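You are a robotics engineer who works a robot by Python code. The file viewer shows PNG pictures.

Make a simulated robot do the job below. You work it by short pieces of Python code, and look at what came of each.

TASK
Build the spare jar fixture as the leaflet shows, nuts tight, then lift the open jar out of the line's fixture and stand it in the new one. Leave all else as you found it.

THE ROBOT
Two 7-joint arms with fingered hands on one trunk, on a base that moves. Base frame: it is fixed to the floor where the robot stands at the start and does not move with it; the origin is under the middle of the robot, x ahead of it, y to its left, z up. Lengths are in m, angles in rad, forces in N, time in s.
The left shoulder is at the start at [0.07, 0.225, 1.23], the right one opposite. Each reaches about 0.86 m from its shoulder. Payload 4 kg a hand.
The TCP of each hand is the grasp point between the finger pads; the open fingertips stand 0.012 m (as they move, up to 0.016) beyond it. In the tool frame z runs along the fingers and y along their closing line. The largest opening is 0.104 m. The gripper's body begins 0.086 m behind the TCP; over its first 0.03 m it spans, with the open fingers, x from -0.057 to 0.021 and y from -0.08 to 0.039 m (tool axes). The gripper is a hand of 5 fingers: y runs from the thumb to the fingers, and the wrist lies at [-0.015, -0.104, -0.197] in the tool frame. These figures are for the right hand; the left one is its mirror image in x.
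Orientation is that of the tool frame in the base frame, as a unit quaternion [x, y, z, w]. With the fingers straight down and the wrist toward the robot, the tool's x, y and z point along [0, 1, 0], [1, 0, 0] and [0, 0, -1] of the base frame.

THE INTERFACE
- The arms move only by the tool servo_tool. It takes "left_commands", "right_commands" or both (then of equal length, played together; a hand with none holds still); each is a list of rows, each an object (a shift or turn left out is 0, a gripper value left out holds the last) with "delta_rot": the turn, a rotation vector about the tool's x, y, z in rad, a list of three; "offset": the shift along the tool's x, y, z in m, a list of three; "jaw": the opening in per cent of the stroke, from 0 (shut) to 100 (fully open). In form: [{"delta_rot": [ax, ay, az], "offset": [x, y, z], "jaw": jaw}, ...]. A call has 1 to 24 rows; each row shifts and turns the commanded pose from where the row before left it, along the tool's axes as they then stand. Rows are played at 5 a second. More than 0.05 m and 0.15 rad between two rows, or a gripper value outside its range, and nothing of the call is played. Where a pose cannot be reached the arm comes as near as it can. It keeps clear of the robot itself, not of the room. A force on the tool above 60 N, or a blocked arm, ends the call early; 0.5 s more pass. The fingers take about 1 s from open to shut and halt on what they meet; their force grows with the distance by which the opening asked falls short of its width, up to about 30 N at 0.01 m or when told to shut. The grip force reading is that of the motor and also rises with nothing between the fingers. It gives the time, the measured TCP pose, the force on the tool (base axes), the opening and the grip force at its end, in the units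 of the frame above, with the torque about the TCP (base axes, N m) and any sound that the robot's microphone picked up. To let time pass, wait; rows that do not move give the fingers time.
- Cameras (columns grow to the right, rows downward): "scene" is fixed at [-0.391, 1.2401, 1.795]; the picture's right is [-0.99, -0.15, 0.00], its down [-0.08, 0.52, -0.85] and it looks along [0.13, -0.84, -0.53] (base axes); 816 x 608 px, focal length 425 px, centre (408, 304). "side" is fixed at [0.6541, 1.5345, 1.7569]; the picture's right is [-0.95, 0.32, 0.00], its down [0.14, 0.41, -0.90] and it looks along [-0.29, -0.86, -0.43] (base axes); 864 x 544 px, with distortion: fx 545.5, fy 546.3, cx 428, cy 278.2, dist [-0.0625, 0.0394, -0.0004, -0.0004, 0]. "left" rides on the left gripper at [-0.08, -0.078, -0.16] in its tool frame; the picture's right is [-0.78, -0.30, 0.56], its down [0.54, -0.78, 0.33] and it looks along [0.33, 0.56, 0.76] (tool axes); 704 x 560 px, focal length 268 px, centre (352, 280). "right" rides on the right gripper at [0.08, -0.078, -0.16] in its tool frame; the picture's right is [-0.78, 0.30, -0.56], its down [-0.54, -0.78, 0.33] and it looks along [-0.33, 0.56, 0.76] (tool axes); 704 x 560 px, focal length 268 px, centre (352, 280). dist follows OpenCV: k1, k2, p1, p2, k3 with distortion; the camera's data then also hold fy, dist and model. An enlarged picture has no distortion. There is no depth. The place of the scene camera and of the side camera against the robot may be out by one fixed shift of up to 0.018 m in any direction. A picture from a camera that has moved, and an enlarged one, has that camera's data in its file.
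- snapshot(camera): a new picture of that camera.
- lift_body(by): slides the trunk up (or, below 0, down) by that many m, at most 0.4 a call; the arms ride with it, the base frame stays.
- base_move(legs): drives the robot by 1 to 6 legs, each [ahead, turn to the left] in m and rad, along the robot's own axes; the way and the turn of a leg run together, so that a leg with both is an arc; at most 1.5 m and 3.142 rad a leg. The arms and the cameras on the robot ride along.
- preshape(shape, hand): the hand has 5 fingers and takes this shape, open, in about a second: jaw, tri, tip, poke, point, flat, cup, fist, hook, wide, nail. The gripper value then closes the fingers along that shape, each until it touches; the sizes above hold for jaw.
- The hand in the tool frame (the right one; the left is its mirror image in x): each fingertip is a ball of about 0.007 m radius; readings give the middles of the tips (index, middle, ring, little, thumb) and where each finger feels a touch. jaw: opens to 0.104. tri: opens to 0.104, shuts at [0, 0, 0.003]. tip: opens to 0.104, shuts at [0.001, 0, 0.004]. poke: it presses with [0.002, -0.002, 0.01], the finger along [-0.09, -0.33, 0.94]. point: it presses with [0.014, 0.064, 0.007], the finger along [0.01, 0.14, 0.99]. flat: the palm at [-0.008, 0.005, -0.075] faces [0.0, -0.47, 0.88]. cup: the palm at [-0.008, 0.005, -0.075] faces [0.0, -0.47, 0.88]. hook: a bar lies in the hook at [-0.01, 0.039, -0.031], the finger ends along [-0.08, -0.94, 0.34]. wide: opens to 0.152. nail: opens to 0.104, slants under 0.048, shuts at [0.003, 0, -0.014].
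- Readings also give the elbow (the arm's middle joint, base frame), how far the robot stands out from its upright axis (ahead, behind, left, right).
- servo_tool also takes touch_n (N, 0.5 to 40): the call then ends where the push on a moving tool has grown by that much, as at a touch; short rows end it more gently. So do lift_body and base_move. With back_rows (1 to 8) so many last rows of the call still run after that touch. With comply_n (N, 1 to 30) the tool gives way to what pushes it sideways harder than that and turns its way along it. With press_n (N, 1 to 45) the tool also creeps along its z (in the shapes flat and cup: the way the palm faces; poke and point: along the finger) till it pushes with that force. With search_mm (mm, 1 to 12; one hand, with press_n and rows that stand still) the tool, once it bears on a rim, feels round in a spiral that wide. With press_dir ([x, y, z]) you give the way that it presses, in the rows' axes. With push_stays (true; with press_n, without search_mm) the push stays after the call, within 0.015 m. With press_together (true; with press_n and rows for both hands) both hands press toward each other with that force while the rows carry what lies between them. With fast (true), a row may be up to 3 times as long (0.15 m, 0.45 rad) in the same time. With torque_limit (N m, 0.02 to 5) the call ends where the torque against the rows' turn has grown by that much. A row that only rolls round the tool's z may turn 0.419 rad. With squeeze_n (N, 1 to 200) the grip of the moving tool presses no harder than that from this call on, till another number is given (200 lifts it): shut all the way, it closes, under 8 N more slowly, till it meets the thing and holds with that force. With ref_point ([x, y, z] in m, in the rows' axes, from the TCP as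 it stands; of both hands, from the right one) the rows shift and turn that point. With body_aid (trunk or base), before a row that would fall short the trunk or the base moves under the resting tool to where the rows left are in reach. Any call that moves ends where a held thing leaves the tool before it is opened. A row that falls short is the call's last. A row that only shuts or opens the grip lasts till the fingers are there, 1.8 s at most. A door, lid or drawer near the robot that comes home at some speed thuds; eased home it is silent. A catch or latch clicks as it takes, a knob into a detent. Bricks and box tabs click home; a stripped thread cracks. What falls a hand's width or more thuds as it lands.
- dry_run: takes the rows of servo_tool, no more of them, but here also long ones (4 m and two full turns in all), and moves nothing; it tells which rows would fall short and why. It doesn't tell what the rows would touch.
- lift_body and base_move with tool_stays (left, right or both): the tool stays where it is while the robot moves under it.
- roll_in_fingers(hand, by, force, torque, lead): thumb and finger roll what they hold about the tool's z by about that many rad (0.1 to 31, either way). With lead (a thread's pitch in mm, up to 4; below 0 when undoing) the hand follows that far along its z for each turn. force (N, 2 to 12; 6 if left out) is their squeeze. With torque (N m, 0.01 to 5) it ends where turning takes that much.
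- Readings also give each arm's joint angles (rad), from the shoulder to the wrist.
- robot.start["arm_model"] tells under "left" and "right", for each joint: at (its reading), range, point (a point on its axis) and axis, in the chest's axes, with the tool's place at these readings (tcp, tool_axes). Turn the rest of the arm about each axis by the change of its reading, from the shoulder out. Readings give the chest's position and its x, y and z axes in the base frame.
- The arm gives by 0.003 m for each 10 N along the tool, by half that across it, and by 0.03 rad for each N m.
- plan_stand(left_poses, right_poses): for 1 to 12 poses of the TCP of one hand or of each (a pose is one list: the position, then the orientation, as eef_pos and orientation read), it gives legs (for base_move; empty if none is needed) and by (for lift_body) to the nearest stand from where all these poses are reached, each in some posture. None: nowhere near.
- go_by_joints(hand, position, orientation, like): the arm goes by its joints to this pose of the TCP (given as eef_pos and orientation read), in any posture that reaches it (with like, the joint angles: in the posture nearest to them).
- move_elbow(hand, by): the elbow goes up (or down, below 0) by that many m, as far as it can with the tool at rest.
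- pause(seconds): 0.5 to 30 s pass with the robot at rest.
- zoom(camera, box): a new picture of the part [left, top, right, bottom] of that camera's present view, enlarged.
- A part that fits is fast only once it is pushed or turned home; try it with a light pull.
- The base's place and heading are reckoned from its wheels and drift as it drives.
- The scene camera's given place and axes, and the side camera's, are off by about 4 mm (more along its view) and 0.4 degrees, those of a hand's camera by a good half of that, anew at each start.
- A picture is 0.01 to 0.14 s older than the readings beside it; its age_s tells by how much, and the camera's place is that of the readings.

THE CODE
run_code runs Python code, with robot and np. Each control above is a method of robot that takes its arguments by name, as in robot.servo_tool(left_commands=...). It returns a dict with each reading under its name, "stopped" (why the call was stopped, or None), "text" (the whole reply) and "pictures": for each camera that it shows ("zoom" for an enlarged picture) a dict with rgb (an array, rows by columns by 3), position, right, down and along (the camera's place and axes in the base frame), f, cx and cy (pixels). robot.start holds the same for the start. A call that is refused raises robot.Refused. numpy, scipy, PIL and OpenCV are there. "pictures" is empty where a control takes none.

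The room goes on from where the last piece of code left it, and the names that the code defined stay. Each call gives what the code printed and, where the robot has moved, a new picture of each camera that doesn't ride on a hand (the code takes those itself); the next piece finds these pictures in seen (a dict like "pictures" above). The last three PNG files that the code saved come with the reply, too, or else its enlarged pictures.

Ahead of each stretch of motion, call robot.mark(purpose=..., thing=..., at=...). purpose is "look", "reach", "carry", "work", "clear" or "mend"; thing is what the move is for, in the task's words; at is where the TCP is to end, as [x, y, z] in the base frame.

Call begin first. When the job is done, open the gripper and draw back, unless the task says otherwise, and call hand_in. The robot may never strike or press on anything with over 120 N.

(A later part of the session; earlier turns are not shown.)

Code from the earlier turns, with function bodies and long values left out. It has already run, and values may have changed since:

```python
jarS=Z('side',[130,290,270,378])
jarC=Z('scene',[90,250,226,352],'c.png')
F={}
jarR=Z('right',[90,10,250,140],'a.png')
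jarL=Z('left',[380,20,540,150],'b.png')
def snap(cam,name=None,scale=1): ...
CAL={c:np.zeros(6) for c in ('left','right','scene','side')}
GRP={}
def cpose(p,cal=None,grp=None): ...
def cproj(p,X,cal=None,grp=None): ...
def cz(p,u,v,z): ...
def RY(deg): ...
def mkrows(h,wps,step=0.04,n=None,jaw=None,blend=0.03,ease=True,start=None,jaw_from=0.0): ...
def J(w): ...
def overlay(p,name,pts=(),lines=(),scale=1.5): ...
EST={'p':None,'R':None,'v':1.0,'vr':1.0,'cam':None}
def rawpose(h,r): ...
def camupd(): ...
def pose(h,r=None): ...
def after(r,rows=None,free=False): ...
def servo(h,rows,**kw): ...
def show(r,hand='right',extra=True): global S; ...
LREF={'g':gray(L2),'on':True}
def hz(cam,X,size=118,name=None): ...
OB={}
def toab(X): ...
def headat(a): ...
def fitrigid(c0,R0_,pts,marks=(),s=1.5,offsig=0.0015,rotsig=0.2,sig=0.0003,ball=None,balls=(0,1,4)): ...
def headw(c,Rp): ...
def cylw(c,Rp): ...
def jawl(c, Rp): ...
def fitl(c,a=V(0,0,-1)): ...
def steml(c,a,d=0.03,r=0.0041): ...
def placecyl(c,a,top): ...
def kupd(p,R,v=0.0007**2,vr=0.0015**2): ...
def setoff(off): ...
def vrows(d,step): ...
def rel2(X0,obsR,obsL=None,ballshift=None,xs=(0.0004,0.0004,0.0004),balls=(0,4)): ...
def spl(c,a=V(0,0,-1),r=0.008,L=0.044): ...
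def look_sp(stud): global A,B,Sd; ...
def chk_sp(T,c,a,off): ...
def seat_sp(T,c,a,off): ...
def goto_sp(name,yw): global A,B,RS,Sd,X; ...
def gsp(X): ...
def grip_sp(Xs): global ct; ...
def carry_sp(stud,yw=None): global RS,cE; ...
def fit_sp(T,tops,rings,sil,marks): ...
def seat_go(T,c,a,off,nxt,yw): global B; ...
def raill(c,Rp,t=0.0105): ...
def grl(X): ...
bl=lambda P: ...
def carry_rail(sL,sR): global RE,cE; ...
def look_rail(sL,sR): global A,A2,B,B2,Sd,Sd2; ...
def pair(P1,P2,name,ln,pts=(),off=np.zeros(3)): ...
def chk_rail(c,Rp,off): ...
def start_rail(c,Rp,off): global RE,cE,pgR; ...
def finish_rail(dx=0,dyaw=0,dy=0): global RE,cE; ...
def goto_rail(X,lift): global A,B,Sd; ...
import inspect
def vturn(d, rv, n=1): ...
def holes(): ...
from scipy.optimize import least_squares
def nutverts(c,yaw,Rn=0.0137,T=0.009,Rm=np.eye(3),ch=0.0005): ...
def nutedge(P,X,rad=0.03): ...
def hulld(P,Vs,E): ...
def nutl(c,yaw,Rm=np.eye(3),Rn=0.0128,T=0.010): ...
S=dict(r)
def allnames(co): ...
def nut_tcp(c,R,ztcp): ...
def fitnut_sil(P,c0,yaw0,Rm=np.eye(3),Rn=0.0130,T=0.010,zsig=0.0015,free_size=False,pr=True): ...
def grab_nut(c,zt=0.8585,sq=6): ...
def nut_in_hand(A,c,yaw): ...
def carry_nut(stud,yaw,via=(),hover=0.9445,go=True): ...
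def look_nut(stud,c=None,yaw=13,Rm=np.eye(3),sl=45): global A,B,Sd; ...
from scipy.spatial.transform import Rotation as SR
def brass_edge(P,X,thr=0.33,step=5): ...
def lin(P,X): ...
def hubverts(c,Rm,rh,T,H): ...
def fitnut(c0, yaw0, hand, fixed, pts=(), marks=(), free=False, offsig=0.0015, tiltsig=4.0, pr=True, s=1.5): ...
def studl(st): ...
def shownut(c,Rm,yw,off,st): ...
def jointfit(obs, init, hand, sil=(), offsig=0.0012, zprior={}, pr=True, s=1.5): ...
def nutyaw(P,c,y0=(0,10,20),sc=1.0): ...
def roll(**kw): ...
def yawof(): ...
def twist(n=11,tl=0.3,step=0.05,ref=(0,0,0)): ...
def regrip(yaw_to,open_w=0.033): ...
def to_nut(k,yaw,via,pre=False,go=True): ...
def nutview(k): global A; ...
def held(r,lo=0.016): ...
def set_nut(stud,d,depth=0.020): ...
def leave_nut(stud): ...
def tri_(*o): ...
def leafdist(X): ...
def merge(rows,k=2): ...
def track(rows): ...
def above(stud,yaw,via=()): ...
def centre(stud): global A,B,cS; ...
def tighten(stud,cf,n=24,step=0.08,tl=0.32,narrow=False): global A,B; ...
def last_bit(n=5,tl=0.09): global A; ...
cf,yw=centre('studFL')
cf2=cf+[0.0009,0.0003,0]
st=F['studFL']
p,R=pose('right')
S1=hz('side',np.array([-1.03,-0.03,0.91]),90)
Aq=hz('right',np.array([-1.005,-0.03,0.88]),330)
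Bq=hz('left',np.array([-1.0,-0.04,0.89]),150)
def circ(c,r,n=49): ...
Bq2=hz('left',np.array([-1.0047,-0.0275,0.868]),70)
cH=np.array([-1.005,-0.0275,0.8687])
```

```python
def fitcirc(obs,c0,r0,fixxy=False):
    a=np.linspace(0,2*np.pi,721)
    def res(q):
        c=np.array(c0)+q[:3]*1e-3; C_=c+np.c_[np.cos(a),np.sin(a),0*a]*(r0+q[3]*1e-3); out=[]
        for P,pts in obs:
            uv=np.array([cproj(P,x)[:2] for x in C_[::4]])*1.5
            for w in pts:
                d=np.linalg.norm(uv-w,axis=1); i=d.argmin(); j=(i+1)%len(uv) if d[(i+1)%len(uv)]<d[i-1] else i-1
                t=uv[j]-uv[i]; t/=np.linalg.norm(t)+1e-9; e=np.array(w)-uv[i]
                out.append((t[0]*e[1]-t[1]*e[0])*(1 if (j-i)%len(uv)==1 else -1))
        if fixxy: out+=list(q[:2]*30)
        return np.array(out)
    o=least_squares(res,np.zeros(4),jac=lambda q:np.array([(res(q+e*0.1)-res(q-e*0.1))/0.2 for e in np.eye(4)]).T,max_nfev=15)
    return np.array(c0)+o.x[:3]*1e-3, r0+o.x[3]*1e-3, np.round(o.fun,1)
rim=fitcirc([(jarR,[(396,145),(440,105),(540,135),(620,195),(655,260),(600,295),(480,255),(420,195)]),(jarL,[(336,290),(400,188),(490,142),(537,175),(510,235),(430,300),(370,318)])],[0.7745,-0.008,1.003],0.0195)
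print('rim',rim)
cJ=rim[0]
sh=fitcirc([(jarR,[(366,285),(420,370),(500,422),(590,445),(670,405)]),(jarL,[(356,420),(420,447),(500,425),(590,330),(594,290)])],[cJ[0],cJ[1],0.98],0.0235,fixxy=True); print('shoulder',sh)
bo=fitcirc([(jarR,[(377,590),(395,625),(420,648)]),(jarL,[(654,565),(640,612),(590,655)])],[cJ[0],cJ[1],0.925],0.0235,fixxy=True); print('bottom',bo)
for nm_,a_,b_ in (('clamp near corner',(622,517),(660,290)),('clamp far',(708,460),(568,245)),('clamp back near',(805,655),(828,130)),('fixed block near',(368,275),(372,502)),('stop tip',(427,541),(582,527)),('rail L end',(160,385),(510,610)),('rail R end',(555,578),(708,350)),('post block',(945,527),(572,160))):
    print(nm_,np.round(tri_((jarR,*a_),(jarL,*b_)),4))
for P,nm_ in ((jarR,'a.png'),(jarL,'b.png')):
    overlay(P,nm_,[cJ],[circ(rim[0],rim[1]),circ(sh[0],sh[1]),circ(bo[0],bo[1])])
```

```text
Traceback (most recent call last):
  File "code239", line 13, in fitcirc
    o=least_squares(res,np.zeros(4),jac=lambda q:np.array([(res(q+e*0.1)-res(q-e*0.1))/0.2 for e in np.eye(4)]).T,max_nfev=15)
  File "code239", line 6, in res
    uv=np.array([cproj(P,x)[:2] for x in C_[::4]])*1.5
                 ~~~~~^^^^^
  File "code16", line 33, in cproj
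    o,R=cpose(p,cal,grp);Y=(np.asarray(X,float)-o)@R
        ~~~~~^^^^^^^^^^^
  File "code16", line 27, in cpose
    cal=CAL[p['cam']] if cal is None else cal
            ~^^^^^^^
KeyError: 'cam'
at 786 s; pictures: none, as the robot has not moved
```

```python
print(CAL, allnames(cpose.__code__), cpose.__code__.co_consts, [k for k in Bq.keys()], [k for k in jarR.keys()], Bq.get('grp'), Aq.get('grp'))
import dis
dis.dis(cpose)
```

```text
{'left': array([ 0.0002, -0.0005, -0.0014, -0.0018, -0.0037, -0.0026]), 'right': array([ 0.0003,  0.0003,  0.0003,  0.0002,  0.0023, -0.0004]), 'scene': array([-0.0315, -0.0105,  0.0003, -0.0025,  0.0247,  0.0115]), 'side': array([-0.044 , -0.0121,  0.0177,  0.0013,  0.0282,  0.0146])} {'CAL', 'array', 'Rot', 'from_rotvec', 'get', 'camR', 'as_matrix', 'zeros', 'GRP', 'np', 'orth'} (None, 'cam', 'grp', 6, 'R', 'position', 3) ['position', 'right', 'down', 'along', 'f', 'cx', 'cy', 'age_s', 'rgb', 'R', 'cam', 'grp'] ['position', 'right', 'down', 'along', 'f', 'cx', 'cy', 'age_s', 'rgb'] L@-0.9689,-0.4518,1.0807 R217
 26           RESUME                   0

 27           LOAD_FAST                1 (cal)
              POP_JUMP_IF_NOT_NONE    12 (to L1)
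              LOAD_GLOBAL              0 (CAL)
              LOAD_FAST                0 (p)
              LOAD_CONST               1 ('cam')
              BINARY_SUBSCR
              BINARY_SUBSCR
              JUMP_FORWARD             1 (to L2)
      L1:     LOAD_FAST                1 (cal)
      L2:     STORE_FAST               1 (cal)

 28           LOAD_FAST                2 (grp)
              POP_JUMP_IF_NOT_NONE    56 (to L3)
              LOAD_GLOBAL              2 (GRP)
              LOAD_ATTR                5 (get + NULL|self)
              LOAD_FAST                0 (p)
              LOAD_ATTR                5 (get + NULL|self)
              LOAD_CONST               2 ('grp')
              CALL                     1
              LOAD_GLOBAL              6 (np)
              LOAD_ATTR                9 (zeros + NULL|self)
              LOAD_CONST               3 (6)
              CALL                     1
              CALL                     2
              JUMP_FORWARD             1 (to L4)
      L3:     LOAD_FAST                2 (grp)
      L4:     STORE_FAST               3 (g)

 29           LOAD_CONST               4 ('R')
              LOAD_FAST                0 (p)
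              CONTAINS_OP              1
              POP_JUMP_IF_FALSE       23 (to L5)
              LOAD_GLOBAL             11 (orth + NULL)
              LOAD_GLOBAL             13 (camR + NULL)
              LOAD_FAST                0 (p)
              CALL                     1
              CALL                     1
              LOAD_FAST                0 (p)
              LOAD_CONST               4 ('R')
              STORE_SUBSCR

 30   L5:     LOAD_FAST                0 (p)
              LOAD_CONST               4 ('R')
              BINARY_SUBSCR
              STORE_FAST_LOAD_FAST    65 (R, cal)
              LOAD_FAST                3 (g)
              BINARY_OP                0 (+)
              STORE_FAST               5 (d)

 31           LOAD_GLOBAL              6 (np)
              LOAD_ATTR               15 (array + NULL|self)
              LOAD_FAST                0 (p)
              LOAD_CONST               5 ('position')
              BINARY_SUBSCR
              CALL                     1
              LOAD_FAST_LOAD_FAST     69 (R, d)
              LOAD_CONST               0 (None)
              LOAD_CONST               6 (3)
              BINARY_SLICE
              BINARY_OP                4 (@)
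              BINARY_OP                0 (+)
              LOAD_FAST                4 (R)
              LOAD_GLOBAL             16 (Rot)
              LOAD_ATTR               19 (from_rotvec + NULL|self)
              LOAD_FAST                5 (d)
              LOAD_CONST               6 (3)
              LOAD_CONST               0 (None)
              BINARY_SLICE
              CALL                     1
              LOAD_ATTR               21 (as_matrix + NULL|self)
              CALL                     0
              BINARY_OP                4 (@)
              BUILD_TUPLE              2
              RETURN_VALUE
at 786 s; pictures: none, as the robot has not moved
```

```python
CAL['raw']=np.zeros(6)
for P in (jarR,jarL,jarS,jarC): P['cam']='raw'
rim=fitcirc([(jarR,[(396,145),(440,105),(540,135),(620,195),(655,260),(600,295),(480,255),(420,195)]),(jarL,[(336,290),(400,188),(490,142),(537,175),(510,235),(430,300),(370,318)])],[0.7745,-0.008,1.003],0.0195)
print('rim',rim)
cJ=rim[0]
sh=fitcirc([(jarR,[(366,285),(420,370),(500,422),(590,445),(670,405)]),(jarL,[(356,420),(420,447),(500,425),(590,330),(594,290)])],[cJ[0],cJ[1],0.98],0.0235,fixxy=True); print('shoulder',sh)
bo=fitcirc([(jarR,[(377,590),(395,625),(420,648)]),(jarL,[(654,565),(640,612),(590,655)])],[cJ[0],cJ[1],0.925],0.0235,fixxy=True); print('bottom',bo)
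for nm_,a_,b_ in (('clamp near corner',(622,517),(660,290)),('clamp far',(708,460),(568,245)),('clamp back near',(805,655),(828,130)),('fixed block near',(368,275),(372,502)),('stop tip',(427,541),(582,527)),('rail L end',(160,385),(510,610)),('rail R end',(555,578),(708,350)),('post block',(945,527),(572,160))):
    print(nm_,np.round(tri_((jarR,*a_),(jarL,*b_)),4))
for P,nm_ in ((jarR,'a.png'),(jarL,'b.png')):
    overlay(P,nm_,[cJ],[circ(rim[0],rim[1]),circ(sh[0],sh[1]),circ(bo[0],bo[1])])
Pj=hz('side',np.array([0.78,0.0,1.0]),260); overlay(Pj,'c.png',[cJ])
```

```text
rim (array([ 0.7764, -0.0078,  1.002 ]), np.float64(0.018941499926694177), array([-0.8,  2.1, -1.4, -1.9,  0.3, -0.6,  2.6, -2.6, -0.6,  0.2,  2. , -0.8,  0.1,  0.4,  1.5]))
shoulder (array([ 0.7764, -0.0078,  0.9763]), np.float64(0.023523925702615835), array([ 0.7,  0.7,  0. , -2.9,  0.3, -1.1, -5.4,  4.8,  4.6, -0.9, -0.5, -0.4]))
bottom (array([ 0.7764, -0.0078,  0.9139]), np.float64(0.023688272115574987), array([ 1.2,  1.5, -1.2, -2.8,  2.7, -1.6, -0.1,  0.4]))
clamp near corner [ 0.76   -0.0374  0.971 ]
clamp far [ 0.7895 -0.0359  0.9709]
clamp back near [ 0.7624 -0.073   0.971 ]
fixed block near [0.7742 0.0194 0.9667]
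stop tip [ 0.7485 -0.0091  0.9467]
rail L end [0.7225 0.0175 0.9648]
rail R end [ 0.7432 -0.0364  0.9651]
post block [ 0.8403 -0.0611  0.9537]
at 786 s; pictures: a.png, b.png, c.png
```

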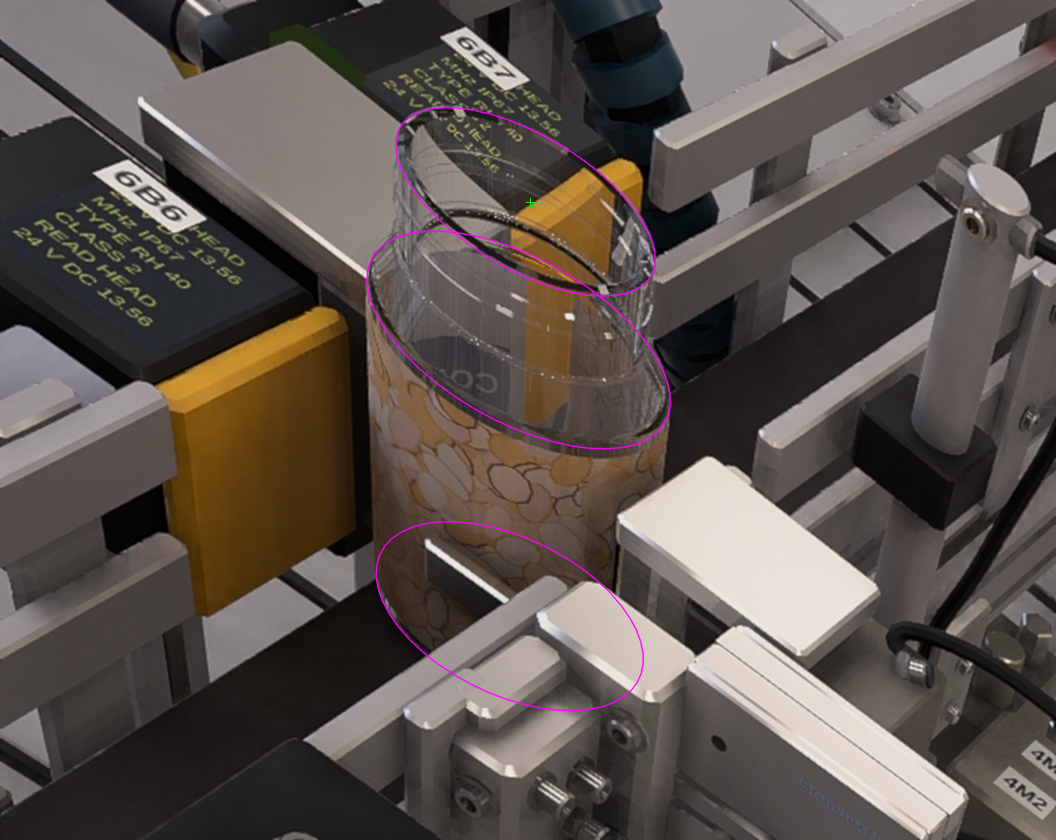

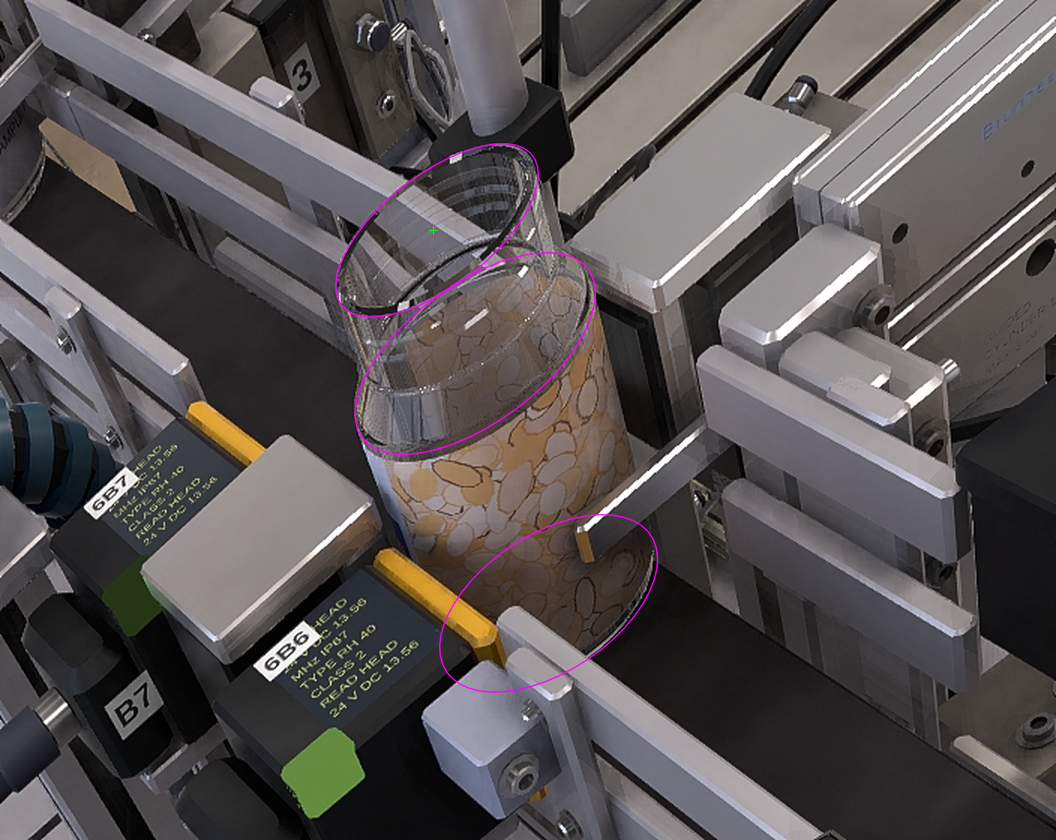

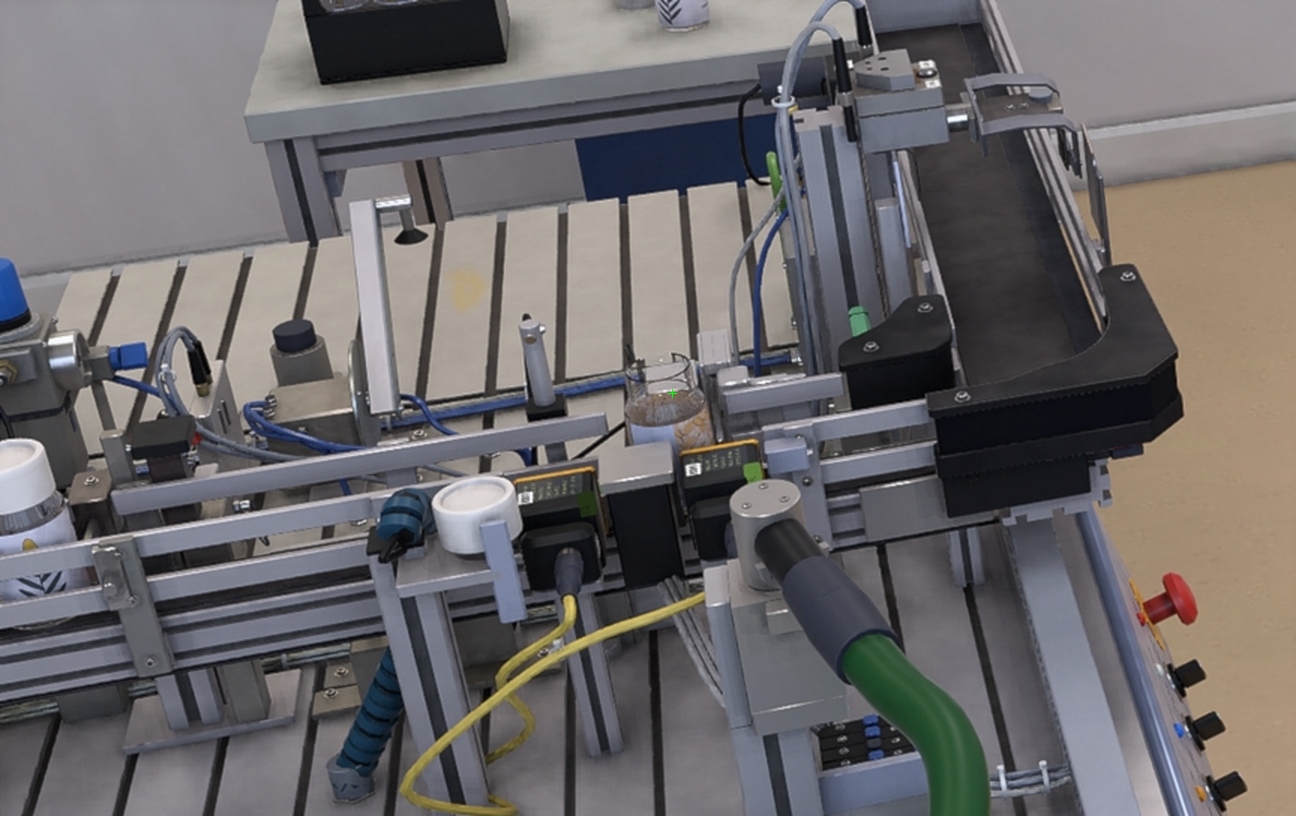

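```python
Pa=hz('side',np.array([0.68,0.05,0.98]),330); Pb=hz('scene',np.array([0.68,0.05,0.98]),280)
overlay(Pa,'a.png'); overlay(Pb,'b.png')
Pc=hz('scene',np.array([0.78,0.0,1.0]),80); overlay(Pc,'c.png')
```

```text
at 786 s; pictures: a.png, b.png, c.png
```

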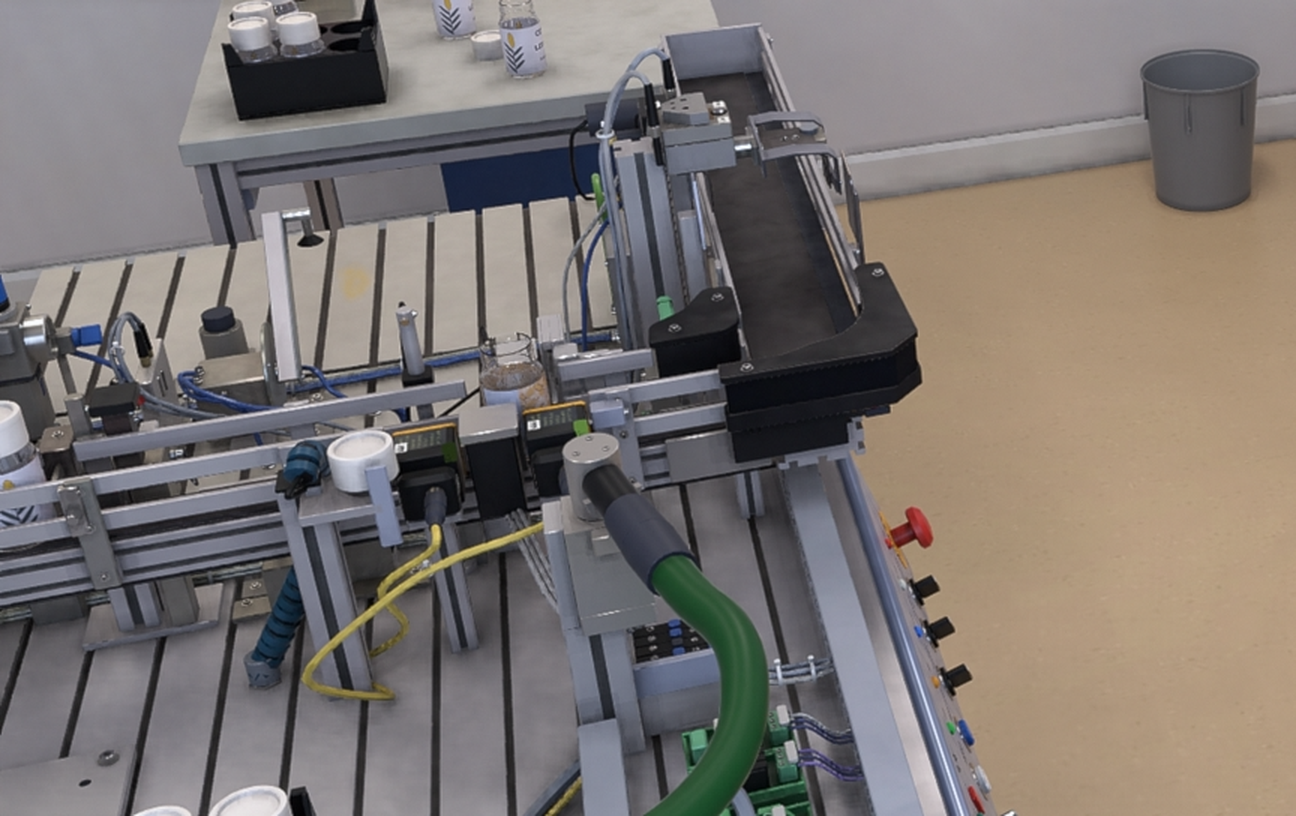

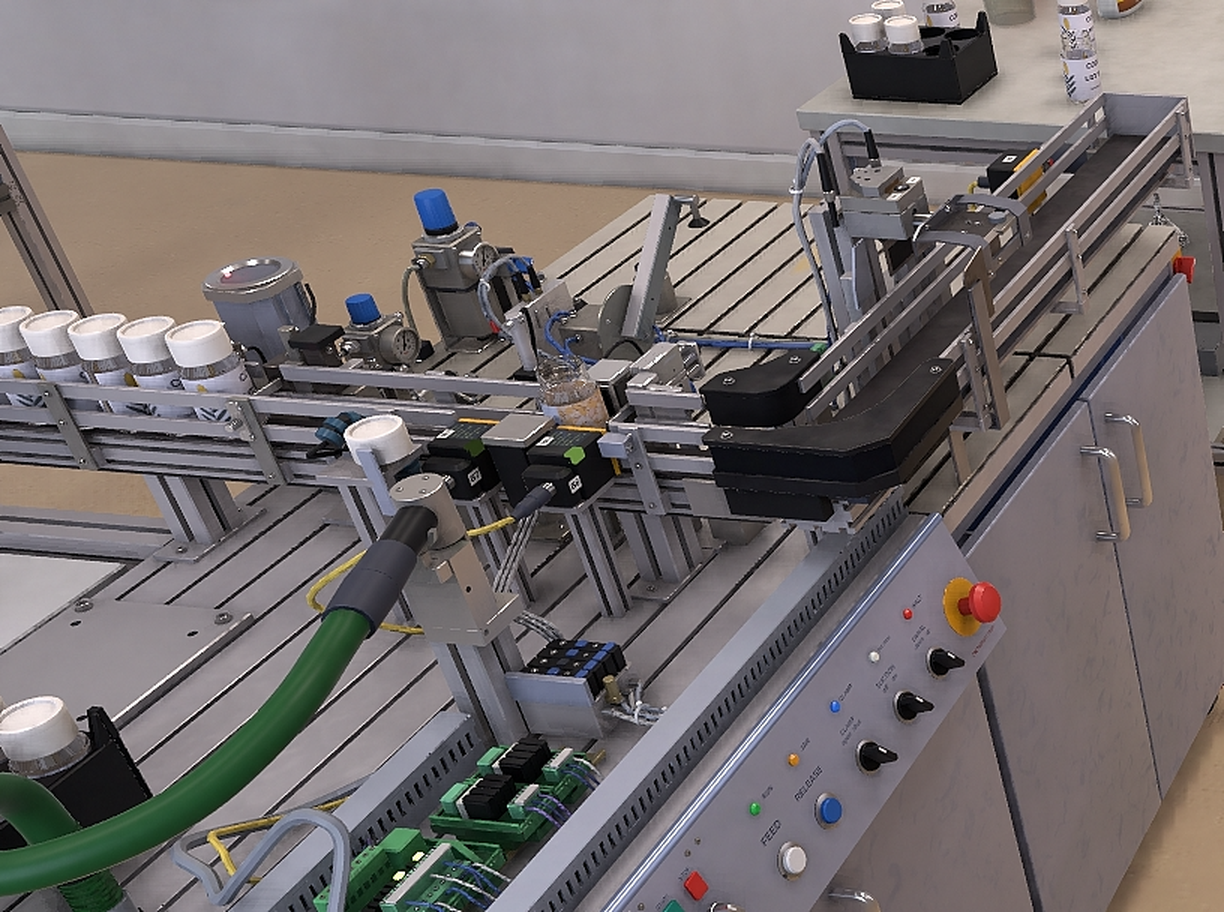

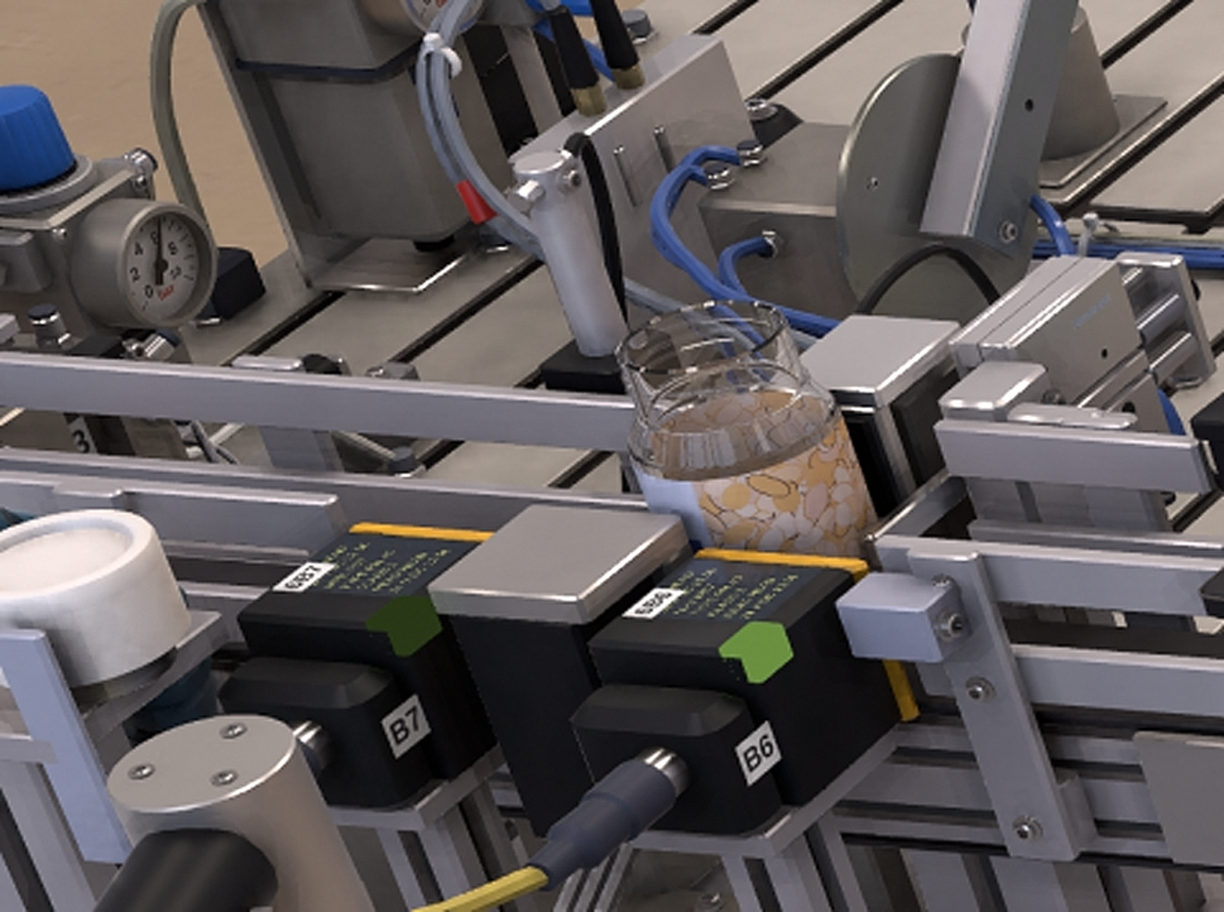

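```python
feat={'jar rim':((507,347),(562,365)),'suction top':((591,447),(418,489)),'estop':((920,527),(984,603)),'curve screw1':((747,368),(725,436)),'curve screw2':((877,271),(936,370)),
'gripper cable top':((645,48),(848,121)),'gripper tip':((835,150),(985,245)),'swivel top':((273,212),(668,196)),'post top':((405,311),(512,318)),'cap':((362,445),(375,428)),'inner curve':((717,297),(795,357)),'switch clamp':((958,678),(878,757))}
FT={}
for k,(a_,b_) in feat.items():
    X_=tri_((Pa,*a_),(Pb,*b_)); FT[k]=X_
    e=np.linalg.norm(np.array(cproj(Pa,X_)[:2])*1.5-a_)
    print(k,np.round(X_,3),round(e,1))
print('jar', tri_((Pj,660,367),(Pc,702,337)))
Pp=hz('scene',FT['switch clamp'],60); overlay(Pp,'a.png')
Pp2=hz('scene',FT['switch clamp']+[0,0.1,-0.02],130); overlay(Pp2,'b.png')
```

```text
jar rim [ 0.784 -0.048  1.002] 4.6
suction top [0.729 0.19  1.033] 1.7
estop [ 0.478 -0.111  0.728] 2.0
curve screw1 [ 0.612 -0.003  0.972] 2.4
curve screw2 [ 0.489 -0.14   0.971] 1.3
gripper cable top [ 0.644 -0.343  1.123] 1.2
gripper tip [ 0.497 -0.285  1.027] 1.6
swivel top [ 0.989 -0.512  0.948] 1.7
post top [ 0.853 -0.09   1.024] 2.5
cap [0.883 0.058 0.994] 3.2
inner curve [ 0.622 -0.136  0.974] 4.0
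switch clamp [0.487 0.093 0.709] 1.7
jar [ 0.7825 -0.0442  1.0052]
at 786 s; pictures: a.png, b.png
```

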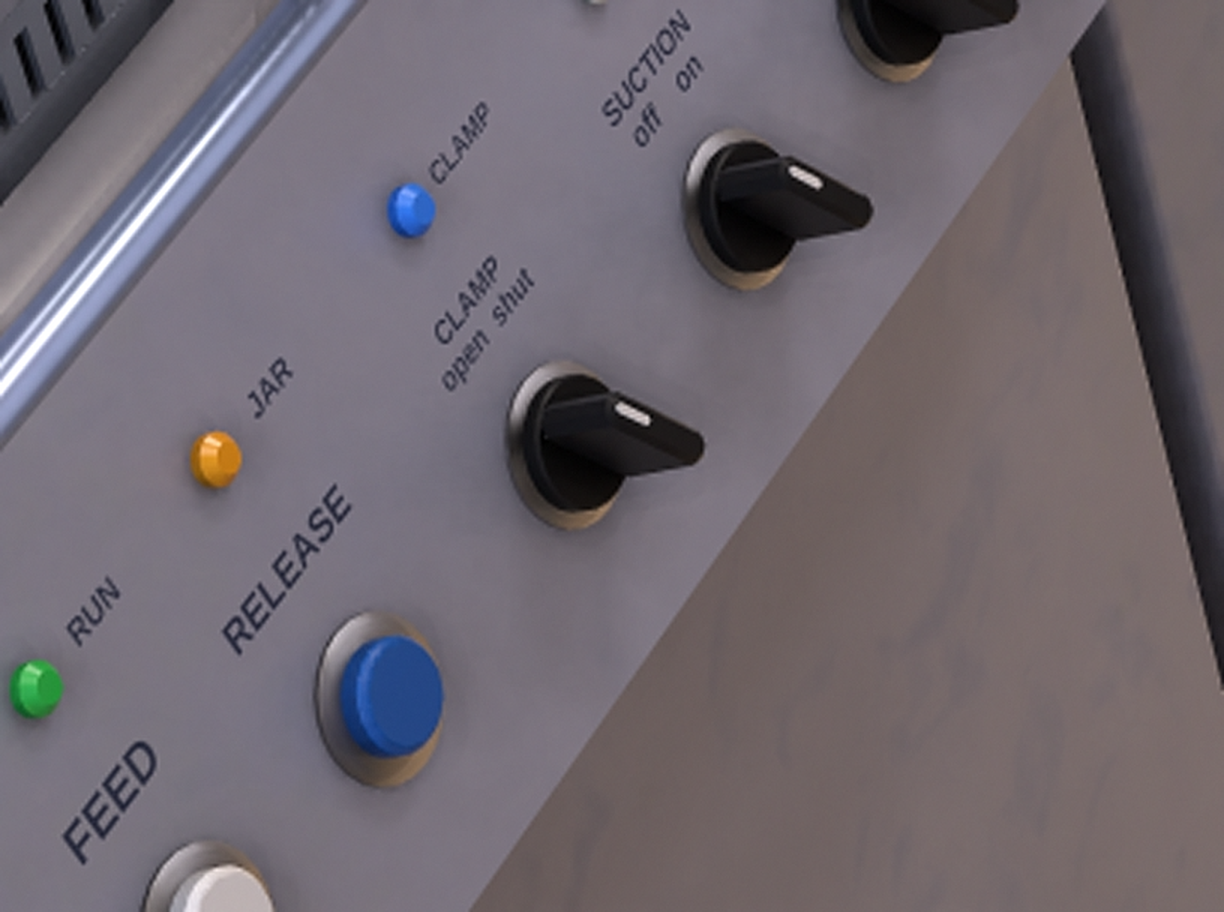

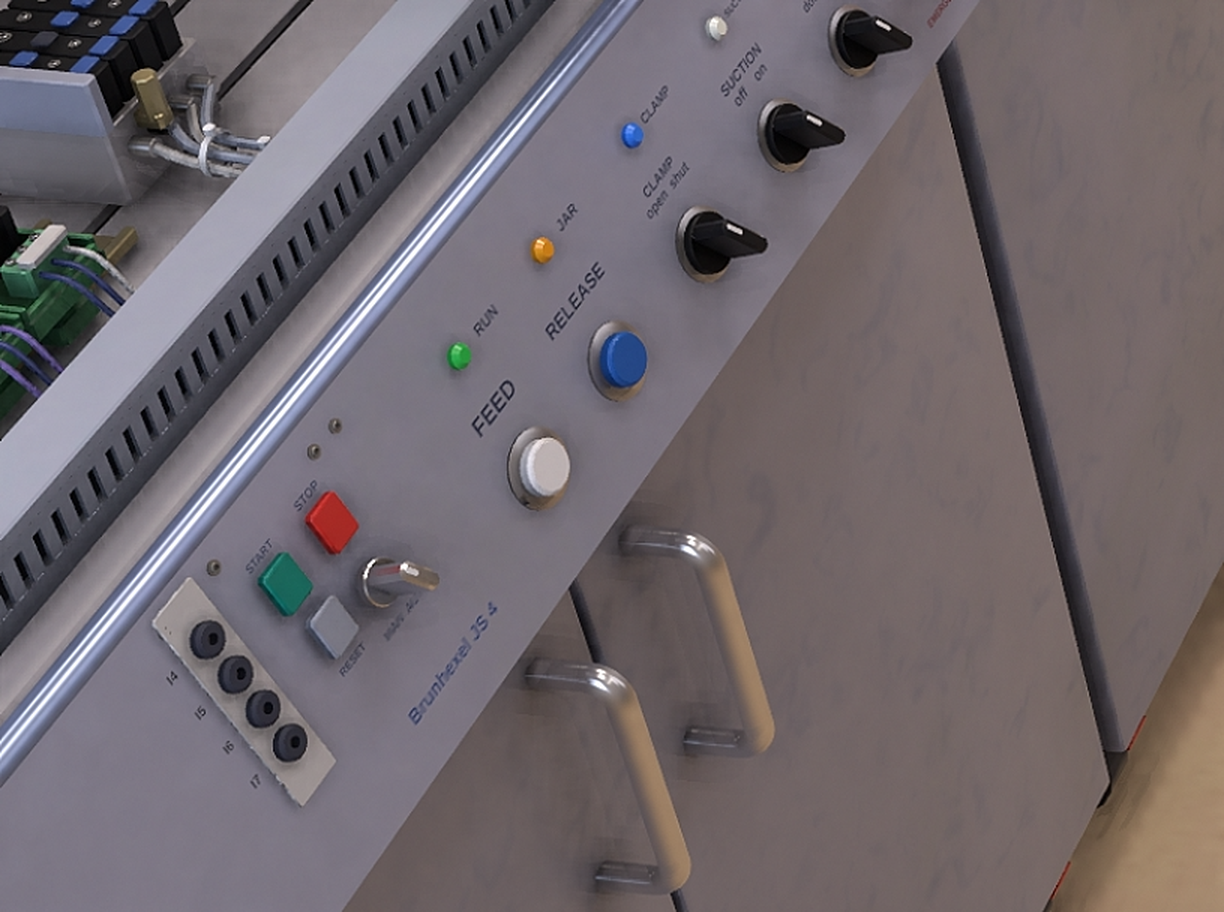

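```python
def arcs(p0,legs):
    x,y,h=p0; out=[(x,y,h)]
    for s,t in legs:
        for i in range(20):
            x+=s/20*np.cos(h+t/40); y+=s/20*np.sin(h+t/40); h+=t/20; out.append((x,y,h))
    return np.array(out)
P_table=np.array(S['robot x, y, heading']); print(P_table)
tgt=np.array([0.06,0.07]); tot=(-0.03-P_table[2])%(2*np.pi); print(tot)
o=least_squares(lambda q:arcs(P_table,[(q[0],tot/2),(q[1],tot/2)])[-1,:2]-tgt,[-0.4,0.4])
legs=[[float(o.x[0]),float(tot/2/1.009)],[float(o.x[1]),float(tot/2/1.009)]]; print(legs)
tr=arcs(P_table,[(o.x[0],tot/2),(o.x[1],tot/2)])
def torobot(X,P=P_table):
    c,s=np.cos(P[2]),np.sin(P[2]); d=np.array(X[:2])-P[:2]; return np.array([c*d[0]+s*d[1],-s*d[0]+c*d[1]])
def toworld(v,P):
    c,s=np.cos(P[2]),np.sin(P[2]); return P[:2]+np.array([c*v[0]-s*v[1],s*v[0]+c*v[1]])
lh=torobot(S['left_eef_pos']); rh=torobot(S['right_eef_pos']); le=torobot(S['left_elbow']); re_=torobot(S['right_elbow'])
for P in tr[::4]: print(np.round(P,2),'L',np.round(toworld(lh,P),2),'R',np.round(toworld(rh,P),2),'Le',np.round(toworld(le,P),2),'Re',np.round(toworld(re_,P),2))
print(S['trunk travel left (down, up)'], S['stands out'])
# keep the table's frame for the way back
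TABLE={'F':{k:np.array(v).copy() for k,v in F.items()},'CAL':{k:v.copy() for k,v in CAL.items()},'P':P_table.copy(),'leftpose':(S['left_eef_pos'],S['left_orientation'])}
```

```text
[-0.5141 -0.0058 -3.127 ]
3.097
[[-0.5161539448797903, 1.534687809712587], [0.39193282758212056, 1.534687809712587]]
[-0.51 -0.01 -3.13] L [-1.09 -0.34] R [-0.96 -0.06] Le [-0.75 -0.44] Re [-0.92  0.23]
[-0.41  0.01 -2.82] L [-0.86 -0.48] R [-0.82 -0.17] Le [-0.51 -0.47] Re [-0.87  0.11]
[-0.32  0.06 -2.51] L [-0.6  -0.55] R [-0.65 -0.24] Le [-0.27 -0.43] Re [-0.79  0.02]
[-0.25  0.13 -2.2 ] L [-0.33 -0.53] R [-0.47 -0.25] Le [-0.05 -0.32] Re [-0.68 -0.05]
[-0.2   0.22 -1.89] L [-0.08 -0.43] R [-0.3  -0.21] Le [ 0.13 -0.14] Re [-0.56 -0.08]
[-0.19  0.33 -1.58] L [ 0.13 -0.26] R [-0.14 -0.12] Le [0.24 0.08] Re [-0.43 -0.07]
[-0.17  0.25 -1.27] L [ 0.31 -0.21] R [ 0.   -0.16] Le [0.31 0.14] Re [-0.29 -0.21]
[-0.14  0.18 -0.96] L [ 0.46 -0.11] R [ 0.15 -0.16] Le [0.35 0.22] Re [-0.11 -0.29]
[-0.09  0.12 -0.65] L [0.57 0.03] R [ 0.29 -0.11] Le [0.37 0.31] Re [ 0.09 -0.31]
[-0.02  0.08 -0.34] L [0.64 0.2 ] R [ 0.41 -0.02] Le [0.36 0.4 ] Re [ 0.28 -0.28]
[ 0.06  0.07 -0.03] L [0.65 0.38] R [0.5 0.1] Le [0.32 0.49] Re [ 0.45 -0.19]
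[-0.727, 0.213] [0.643, 0.27, 0.57, 0.308]
at 786 s; pictures: none, as the robot has not moved
```

```python
robot.mark(purpose='reach',thing='open jar',at=[0.783,-0.044,0.997])
LREF['on']=False
def upd(r):
    EST['bias']=np.zeros(3)
    show(r)
    p,R=rawpose('right',r) if 'r' in inspect.signature(rawpose).parameters else rawpose('right')
    EST['p']=np.array(p); EST['R']=np.array(R)
    print(r.get('stopped'), r['robot x, y, heading'], r['right_eef_pos'], r['left_eef_pos'], r['chest position'])
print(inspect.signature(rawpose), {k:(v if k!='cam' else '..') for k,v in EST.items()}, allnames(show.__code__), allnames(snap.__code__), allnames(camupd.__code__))
r=robot.lift_body(by=0.15); print(r.get('stopped'), r['left_eef_pos'], r['right_eef_pos'])
assert not r.get('stopped') and r['left_eef_pos'][2]>1.11
r=robot.base_move(legs=legs); print(r['text'])
```

```text
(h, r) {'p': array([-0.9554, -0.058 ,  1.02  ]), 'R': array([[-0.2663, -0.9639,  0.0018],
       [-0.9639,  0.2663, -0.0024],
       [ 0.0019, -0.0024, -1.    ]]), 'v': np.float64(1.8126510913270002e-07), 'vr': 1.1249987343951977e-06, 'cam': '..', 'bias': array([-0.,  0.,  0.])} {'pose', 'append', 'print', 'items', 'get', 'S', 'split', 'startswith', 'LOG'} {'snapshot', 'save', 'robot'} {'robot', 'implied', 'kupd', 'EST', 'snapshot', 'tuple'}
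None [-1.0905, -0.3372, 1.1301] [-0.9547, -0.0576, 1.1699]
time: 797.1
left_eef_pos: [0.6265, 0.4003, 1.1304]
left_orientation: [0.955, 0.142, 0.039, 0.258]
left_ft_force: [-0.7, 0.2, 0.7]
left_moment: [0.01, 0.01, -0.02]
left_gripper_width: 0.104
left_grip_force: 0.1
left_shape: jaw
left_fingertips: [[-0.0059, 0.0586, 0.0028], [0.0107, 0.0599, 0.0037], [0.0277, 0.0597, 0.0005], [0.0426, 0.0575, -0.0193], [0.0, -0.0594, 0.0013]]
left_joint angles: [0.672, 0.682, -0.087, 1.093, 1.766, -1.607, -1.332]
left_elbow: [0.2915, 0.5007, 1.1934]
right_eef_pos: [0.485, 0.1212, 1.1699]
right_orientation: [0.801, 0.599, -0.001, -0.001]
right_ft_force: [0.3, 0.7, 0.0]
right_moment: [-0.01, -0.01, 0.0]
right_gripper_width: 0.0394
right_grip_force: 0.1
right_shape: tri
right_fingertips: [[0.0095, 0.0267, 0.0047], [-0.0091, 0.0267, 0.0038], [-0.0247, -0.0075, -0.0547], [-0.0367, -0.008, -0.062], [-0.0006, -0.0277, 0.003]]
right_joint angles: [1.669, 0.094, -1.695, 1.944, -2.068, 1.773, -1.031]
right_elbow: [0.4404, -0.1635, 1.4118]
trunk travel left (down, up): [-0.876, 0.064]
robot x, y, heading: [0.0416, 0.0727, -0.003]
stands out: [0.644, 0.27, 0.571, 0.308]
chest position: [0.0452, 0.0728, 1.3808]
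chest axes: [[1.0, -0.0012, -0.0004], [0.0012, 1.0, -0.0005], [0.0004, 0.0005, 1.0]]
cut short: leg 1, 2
at 797 s; pictures: scene, side
```

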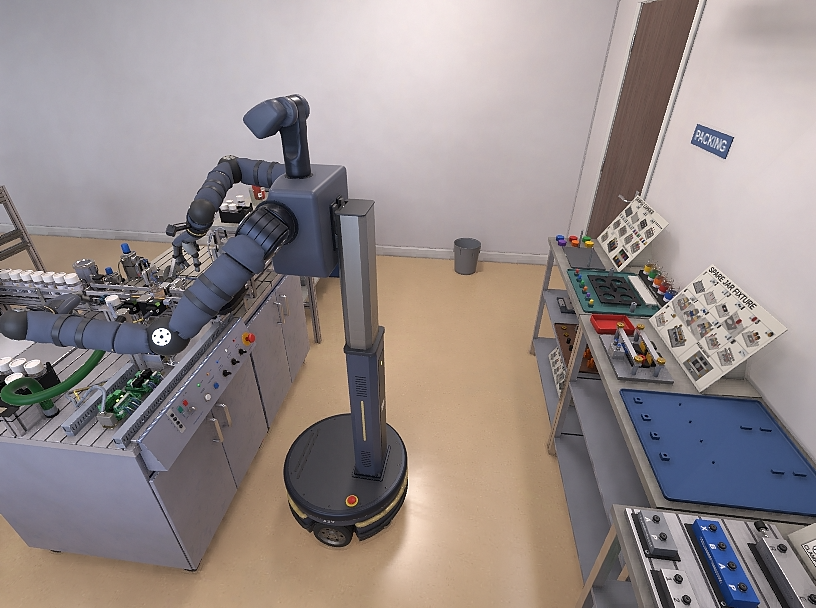

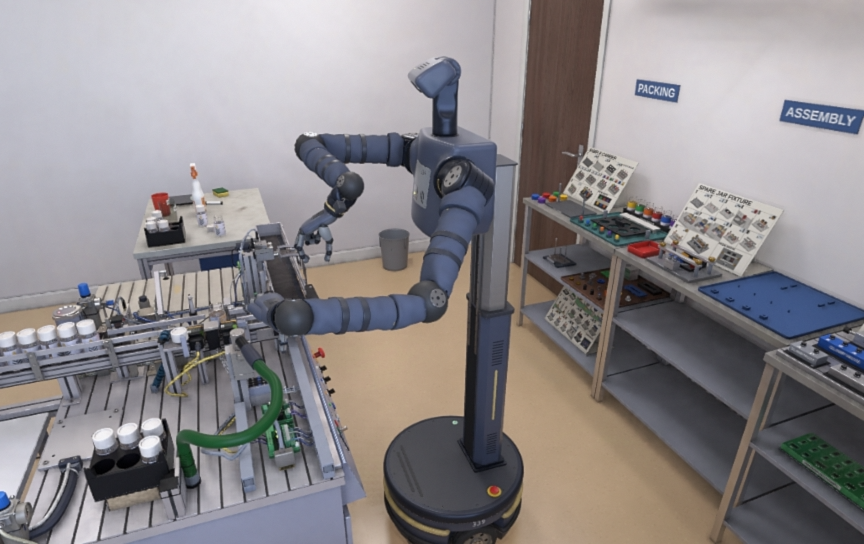

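```python
def reset_est(r):
    p,R=rawpose('right',r)
    EST['p']=np.array(p); EST['R']=np.array(R); EST['bias']=np.zeros(3)
    after(r); show(r)
    print(pose('right')[0])
reset_est(r)
P_line=np.array(r['robot x, y, heading'])
Jg=np.array([0.783,-0.044,1.0])
A=hz('right',Jg-[0,0,0.03],130); overlay(A,'a.png',[Jg],[circ(Jg,0.019)])
B=hz('left',Jg-[0,0,0.03],110); overlay(B,'b.png',[Jg],[circ(Jg,0.019)])
print(A.get('grp'),B.get('grp'), B.get('grp') in GRP)
```

```text
t 797.1 right pos [0.4849 0.1212 1.1694] F [0.3, 0.7, 0.0] M [-0.01, -0.01, 0.0] w 0.0394 gf 0.1
  | cut short: leg 1, 2
[0.4849 0.1212 1.1694]
R218 L218 False
at 797 s; pictures: a.png, b.png
```

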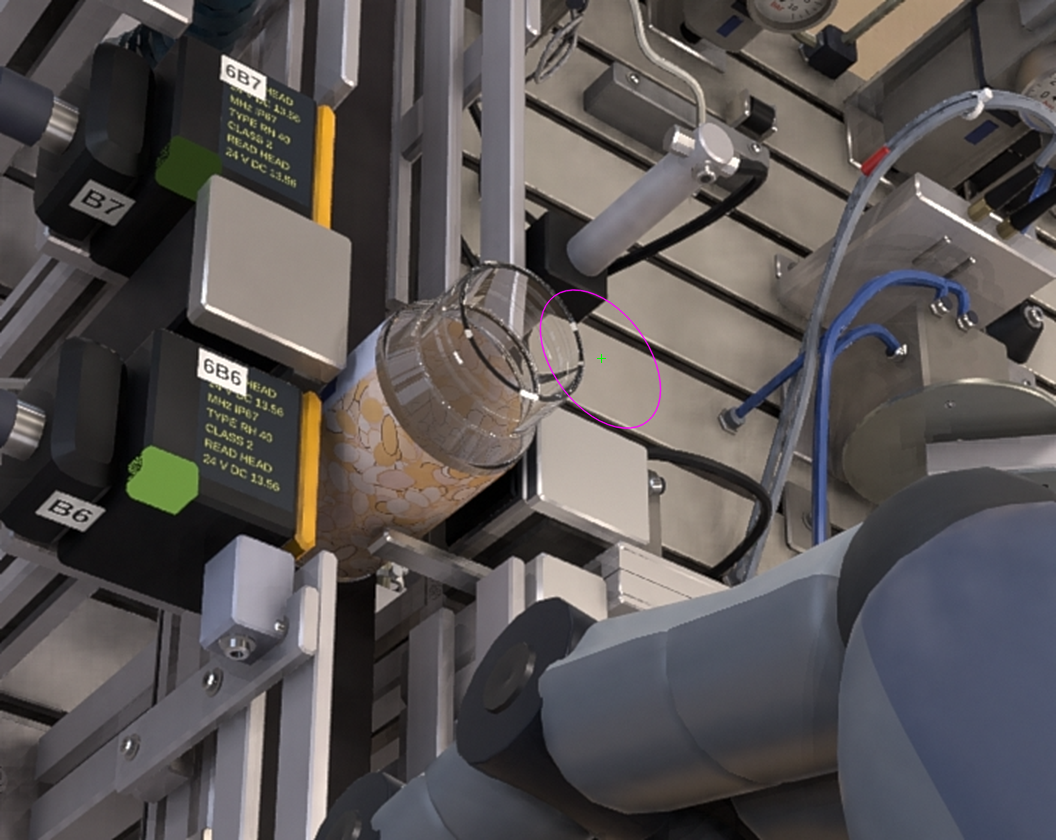

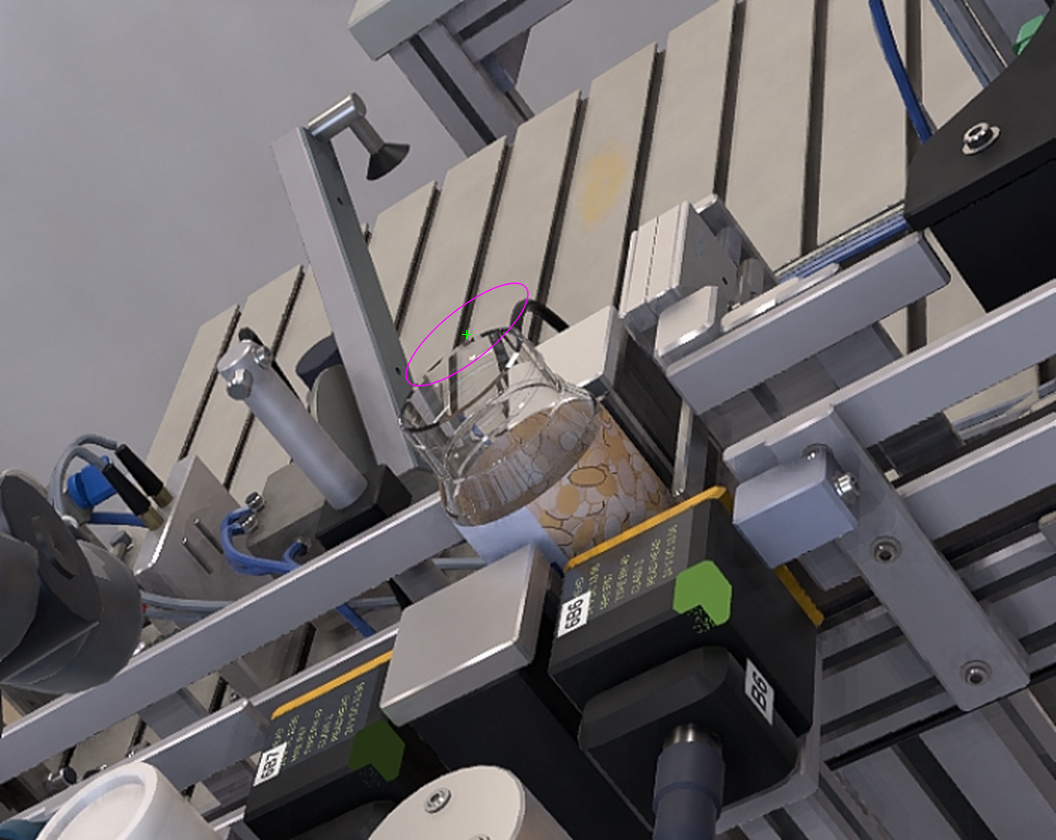

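```python
cR=tri_((A,523,331),(B,463,380)); print(cR)
rim=fitcirc([(A,[(461,290),(495,260),(550,285),(584,360),(555,401),(500,380),(470,335)]),(B,[(399,420),(440,360),(505,326),(526,345),(480,408),(425,434)])],cR,0.019); print(rim)
cJ=rim[0]
print('post',tri_((A,715,145),(B,240,358)),'clamp',tri_((A,540,497),(B,603,375)),'fixed',tri_((A,350,238),(B,540,545)), 'rail dir',cz(A,505/1.5,10/1.5,0.965)-cz(A,505/1.5,250/1.5,0.965))
R_j=SR.from_euler('z',180,degrees=True).as_matrix()@RY(0); print(R_j)
def RL(deg): return SR.from_euler('z',180+deg,degrees=True).as_matrix()@RY(0)
g=cJ+[0,0,0.022]
rows=mkrows('right',[(np.array([0.70,cJ[1]+0.03,1.10]),RL(-5)),(g+[0,0,0.03],RL(-5)),(g,RL(-5))],jaw=J(0.060)); print(len(rows))
print(robot.dry_run(right_commands=rows+[{'offset':[0,0,0.03]}])['text'])
```

```text
[ 0.7799 -0.0208  0.999 ]
(array([ 0.7805, -0.0213,  0.9988]), np.float64(0.019241775531681913), array([-0.7, -0.7,  0.2, -2.6, -0.6,  0.3, -2.4,  0.5,  3.2,  2.1,  0.6,  4.3,  0.9]))
post [ 0.8518 -0.0655  1.0178] clamp [ 0.7629 -0.0509  0.9683] fixed [0.7767 0.0262 0.9829] rail dir [0.0863 0.0041 0.    ]
[[ 0.  1.  0.]
 [ 1. -0.  0.]
 [ 0.  0. -1.]]
12
every row is in reach
right fingertips at the last pose, as now bent (base frame): [[0.807, -0.014, 0.988], [0.806, -0.031, 0.988], [0.771, -0.045, 1.047], [0.769, -0.057, 1.054], [0.752, -0.018, 0.989]]
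at 797 s; pictures: scene, side
```

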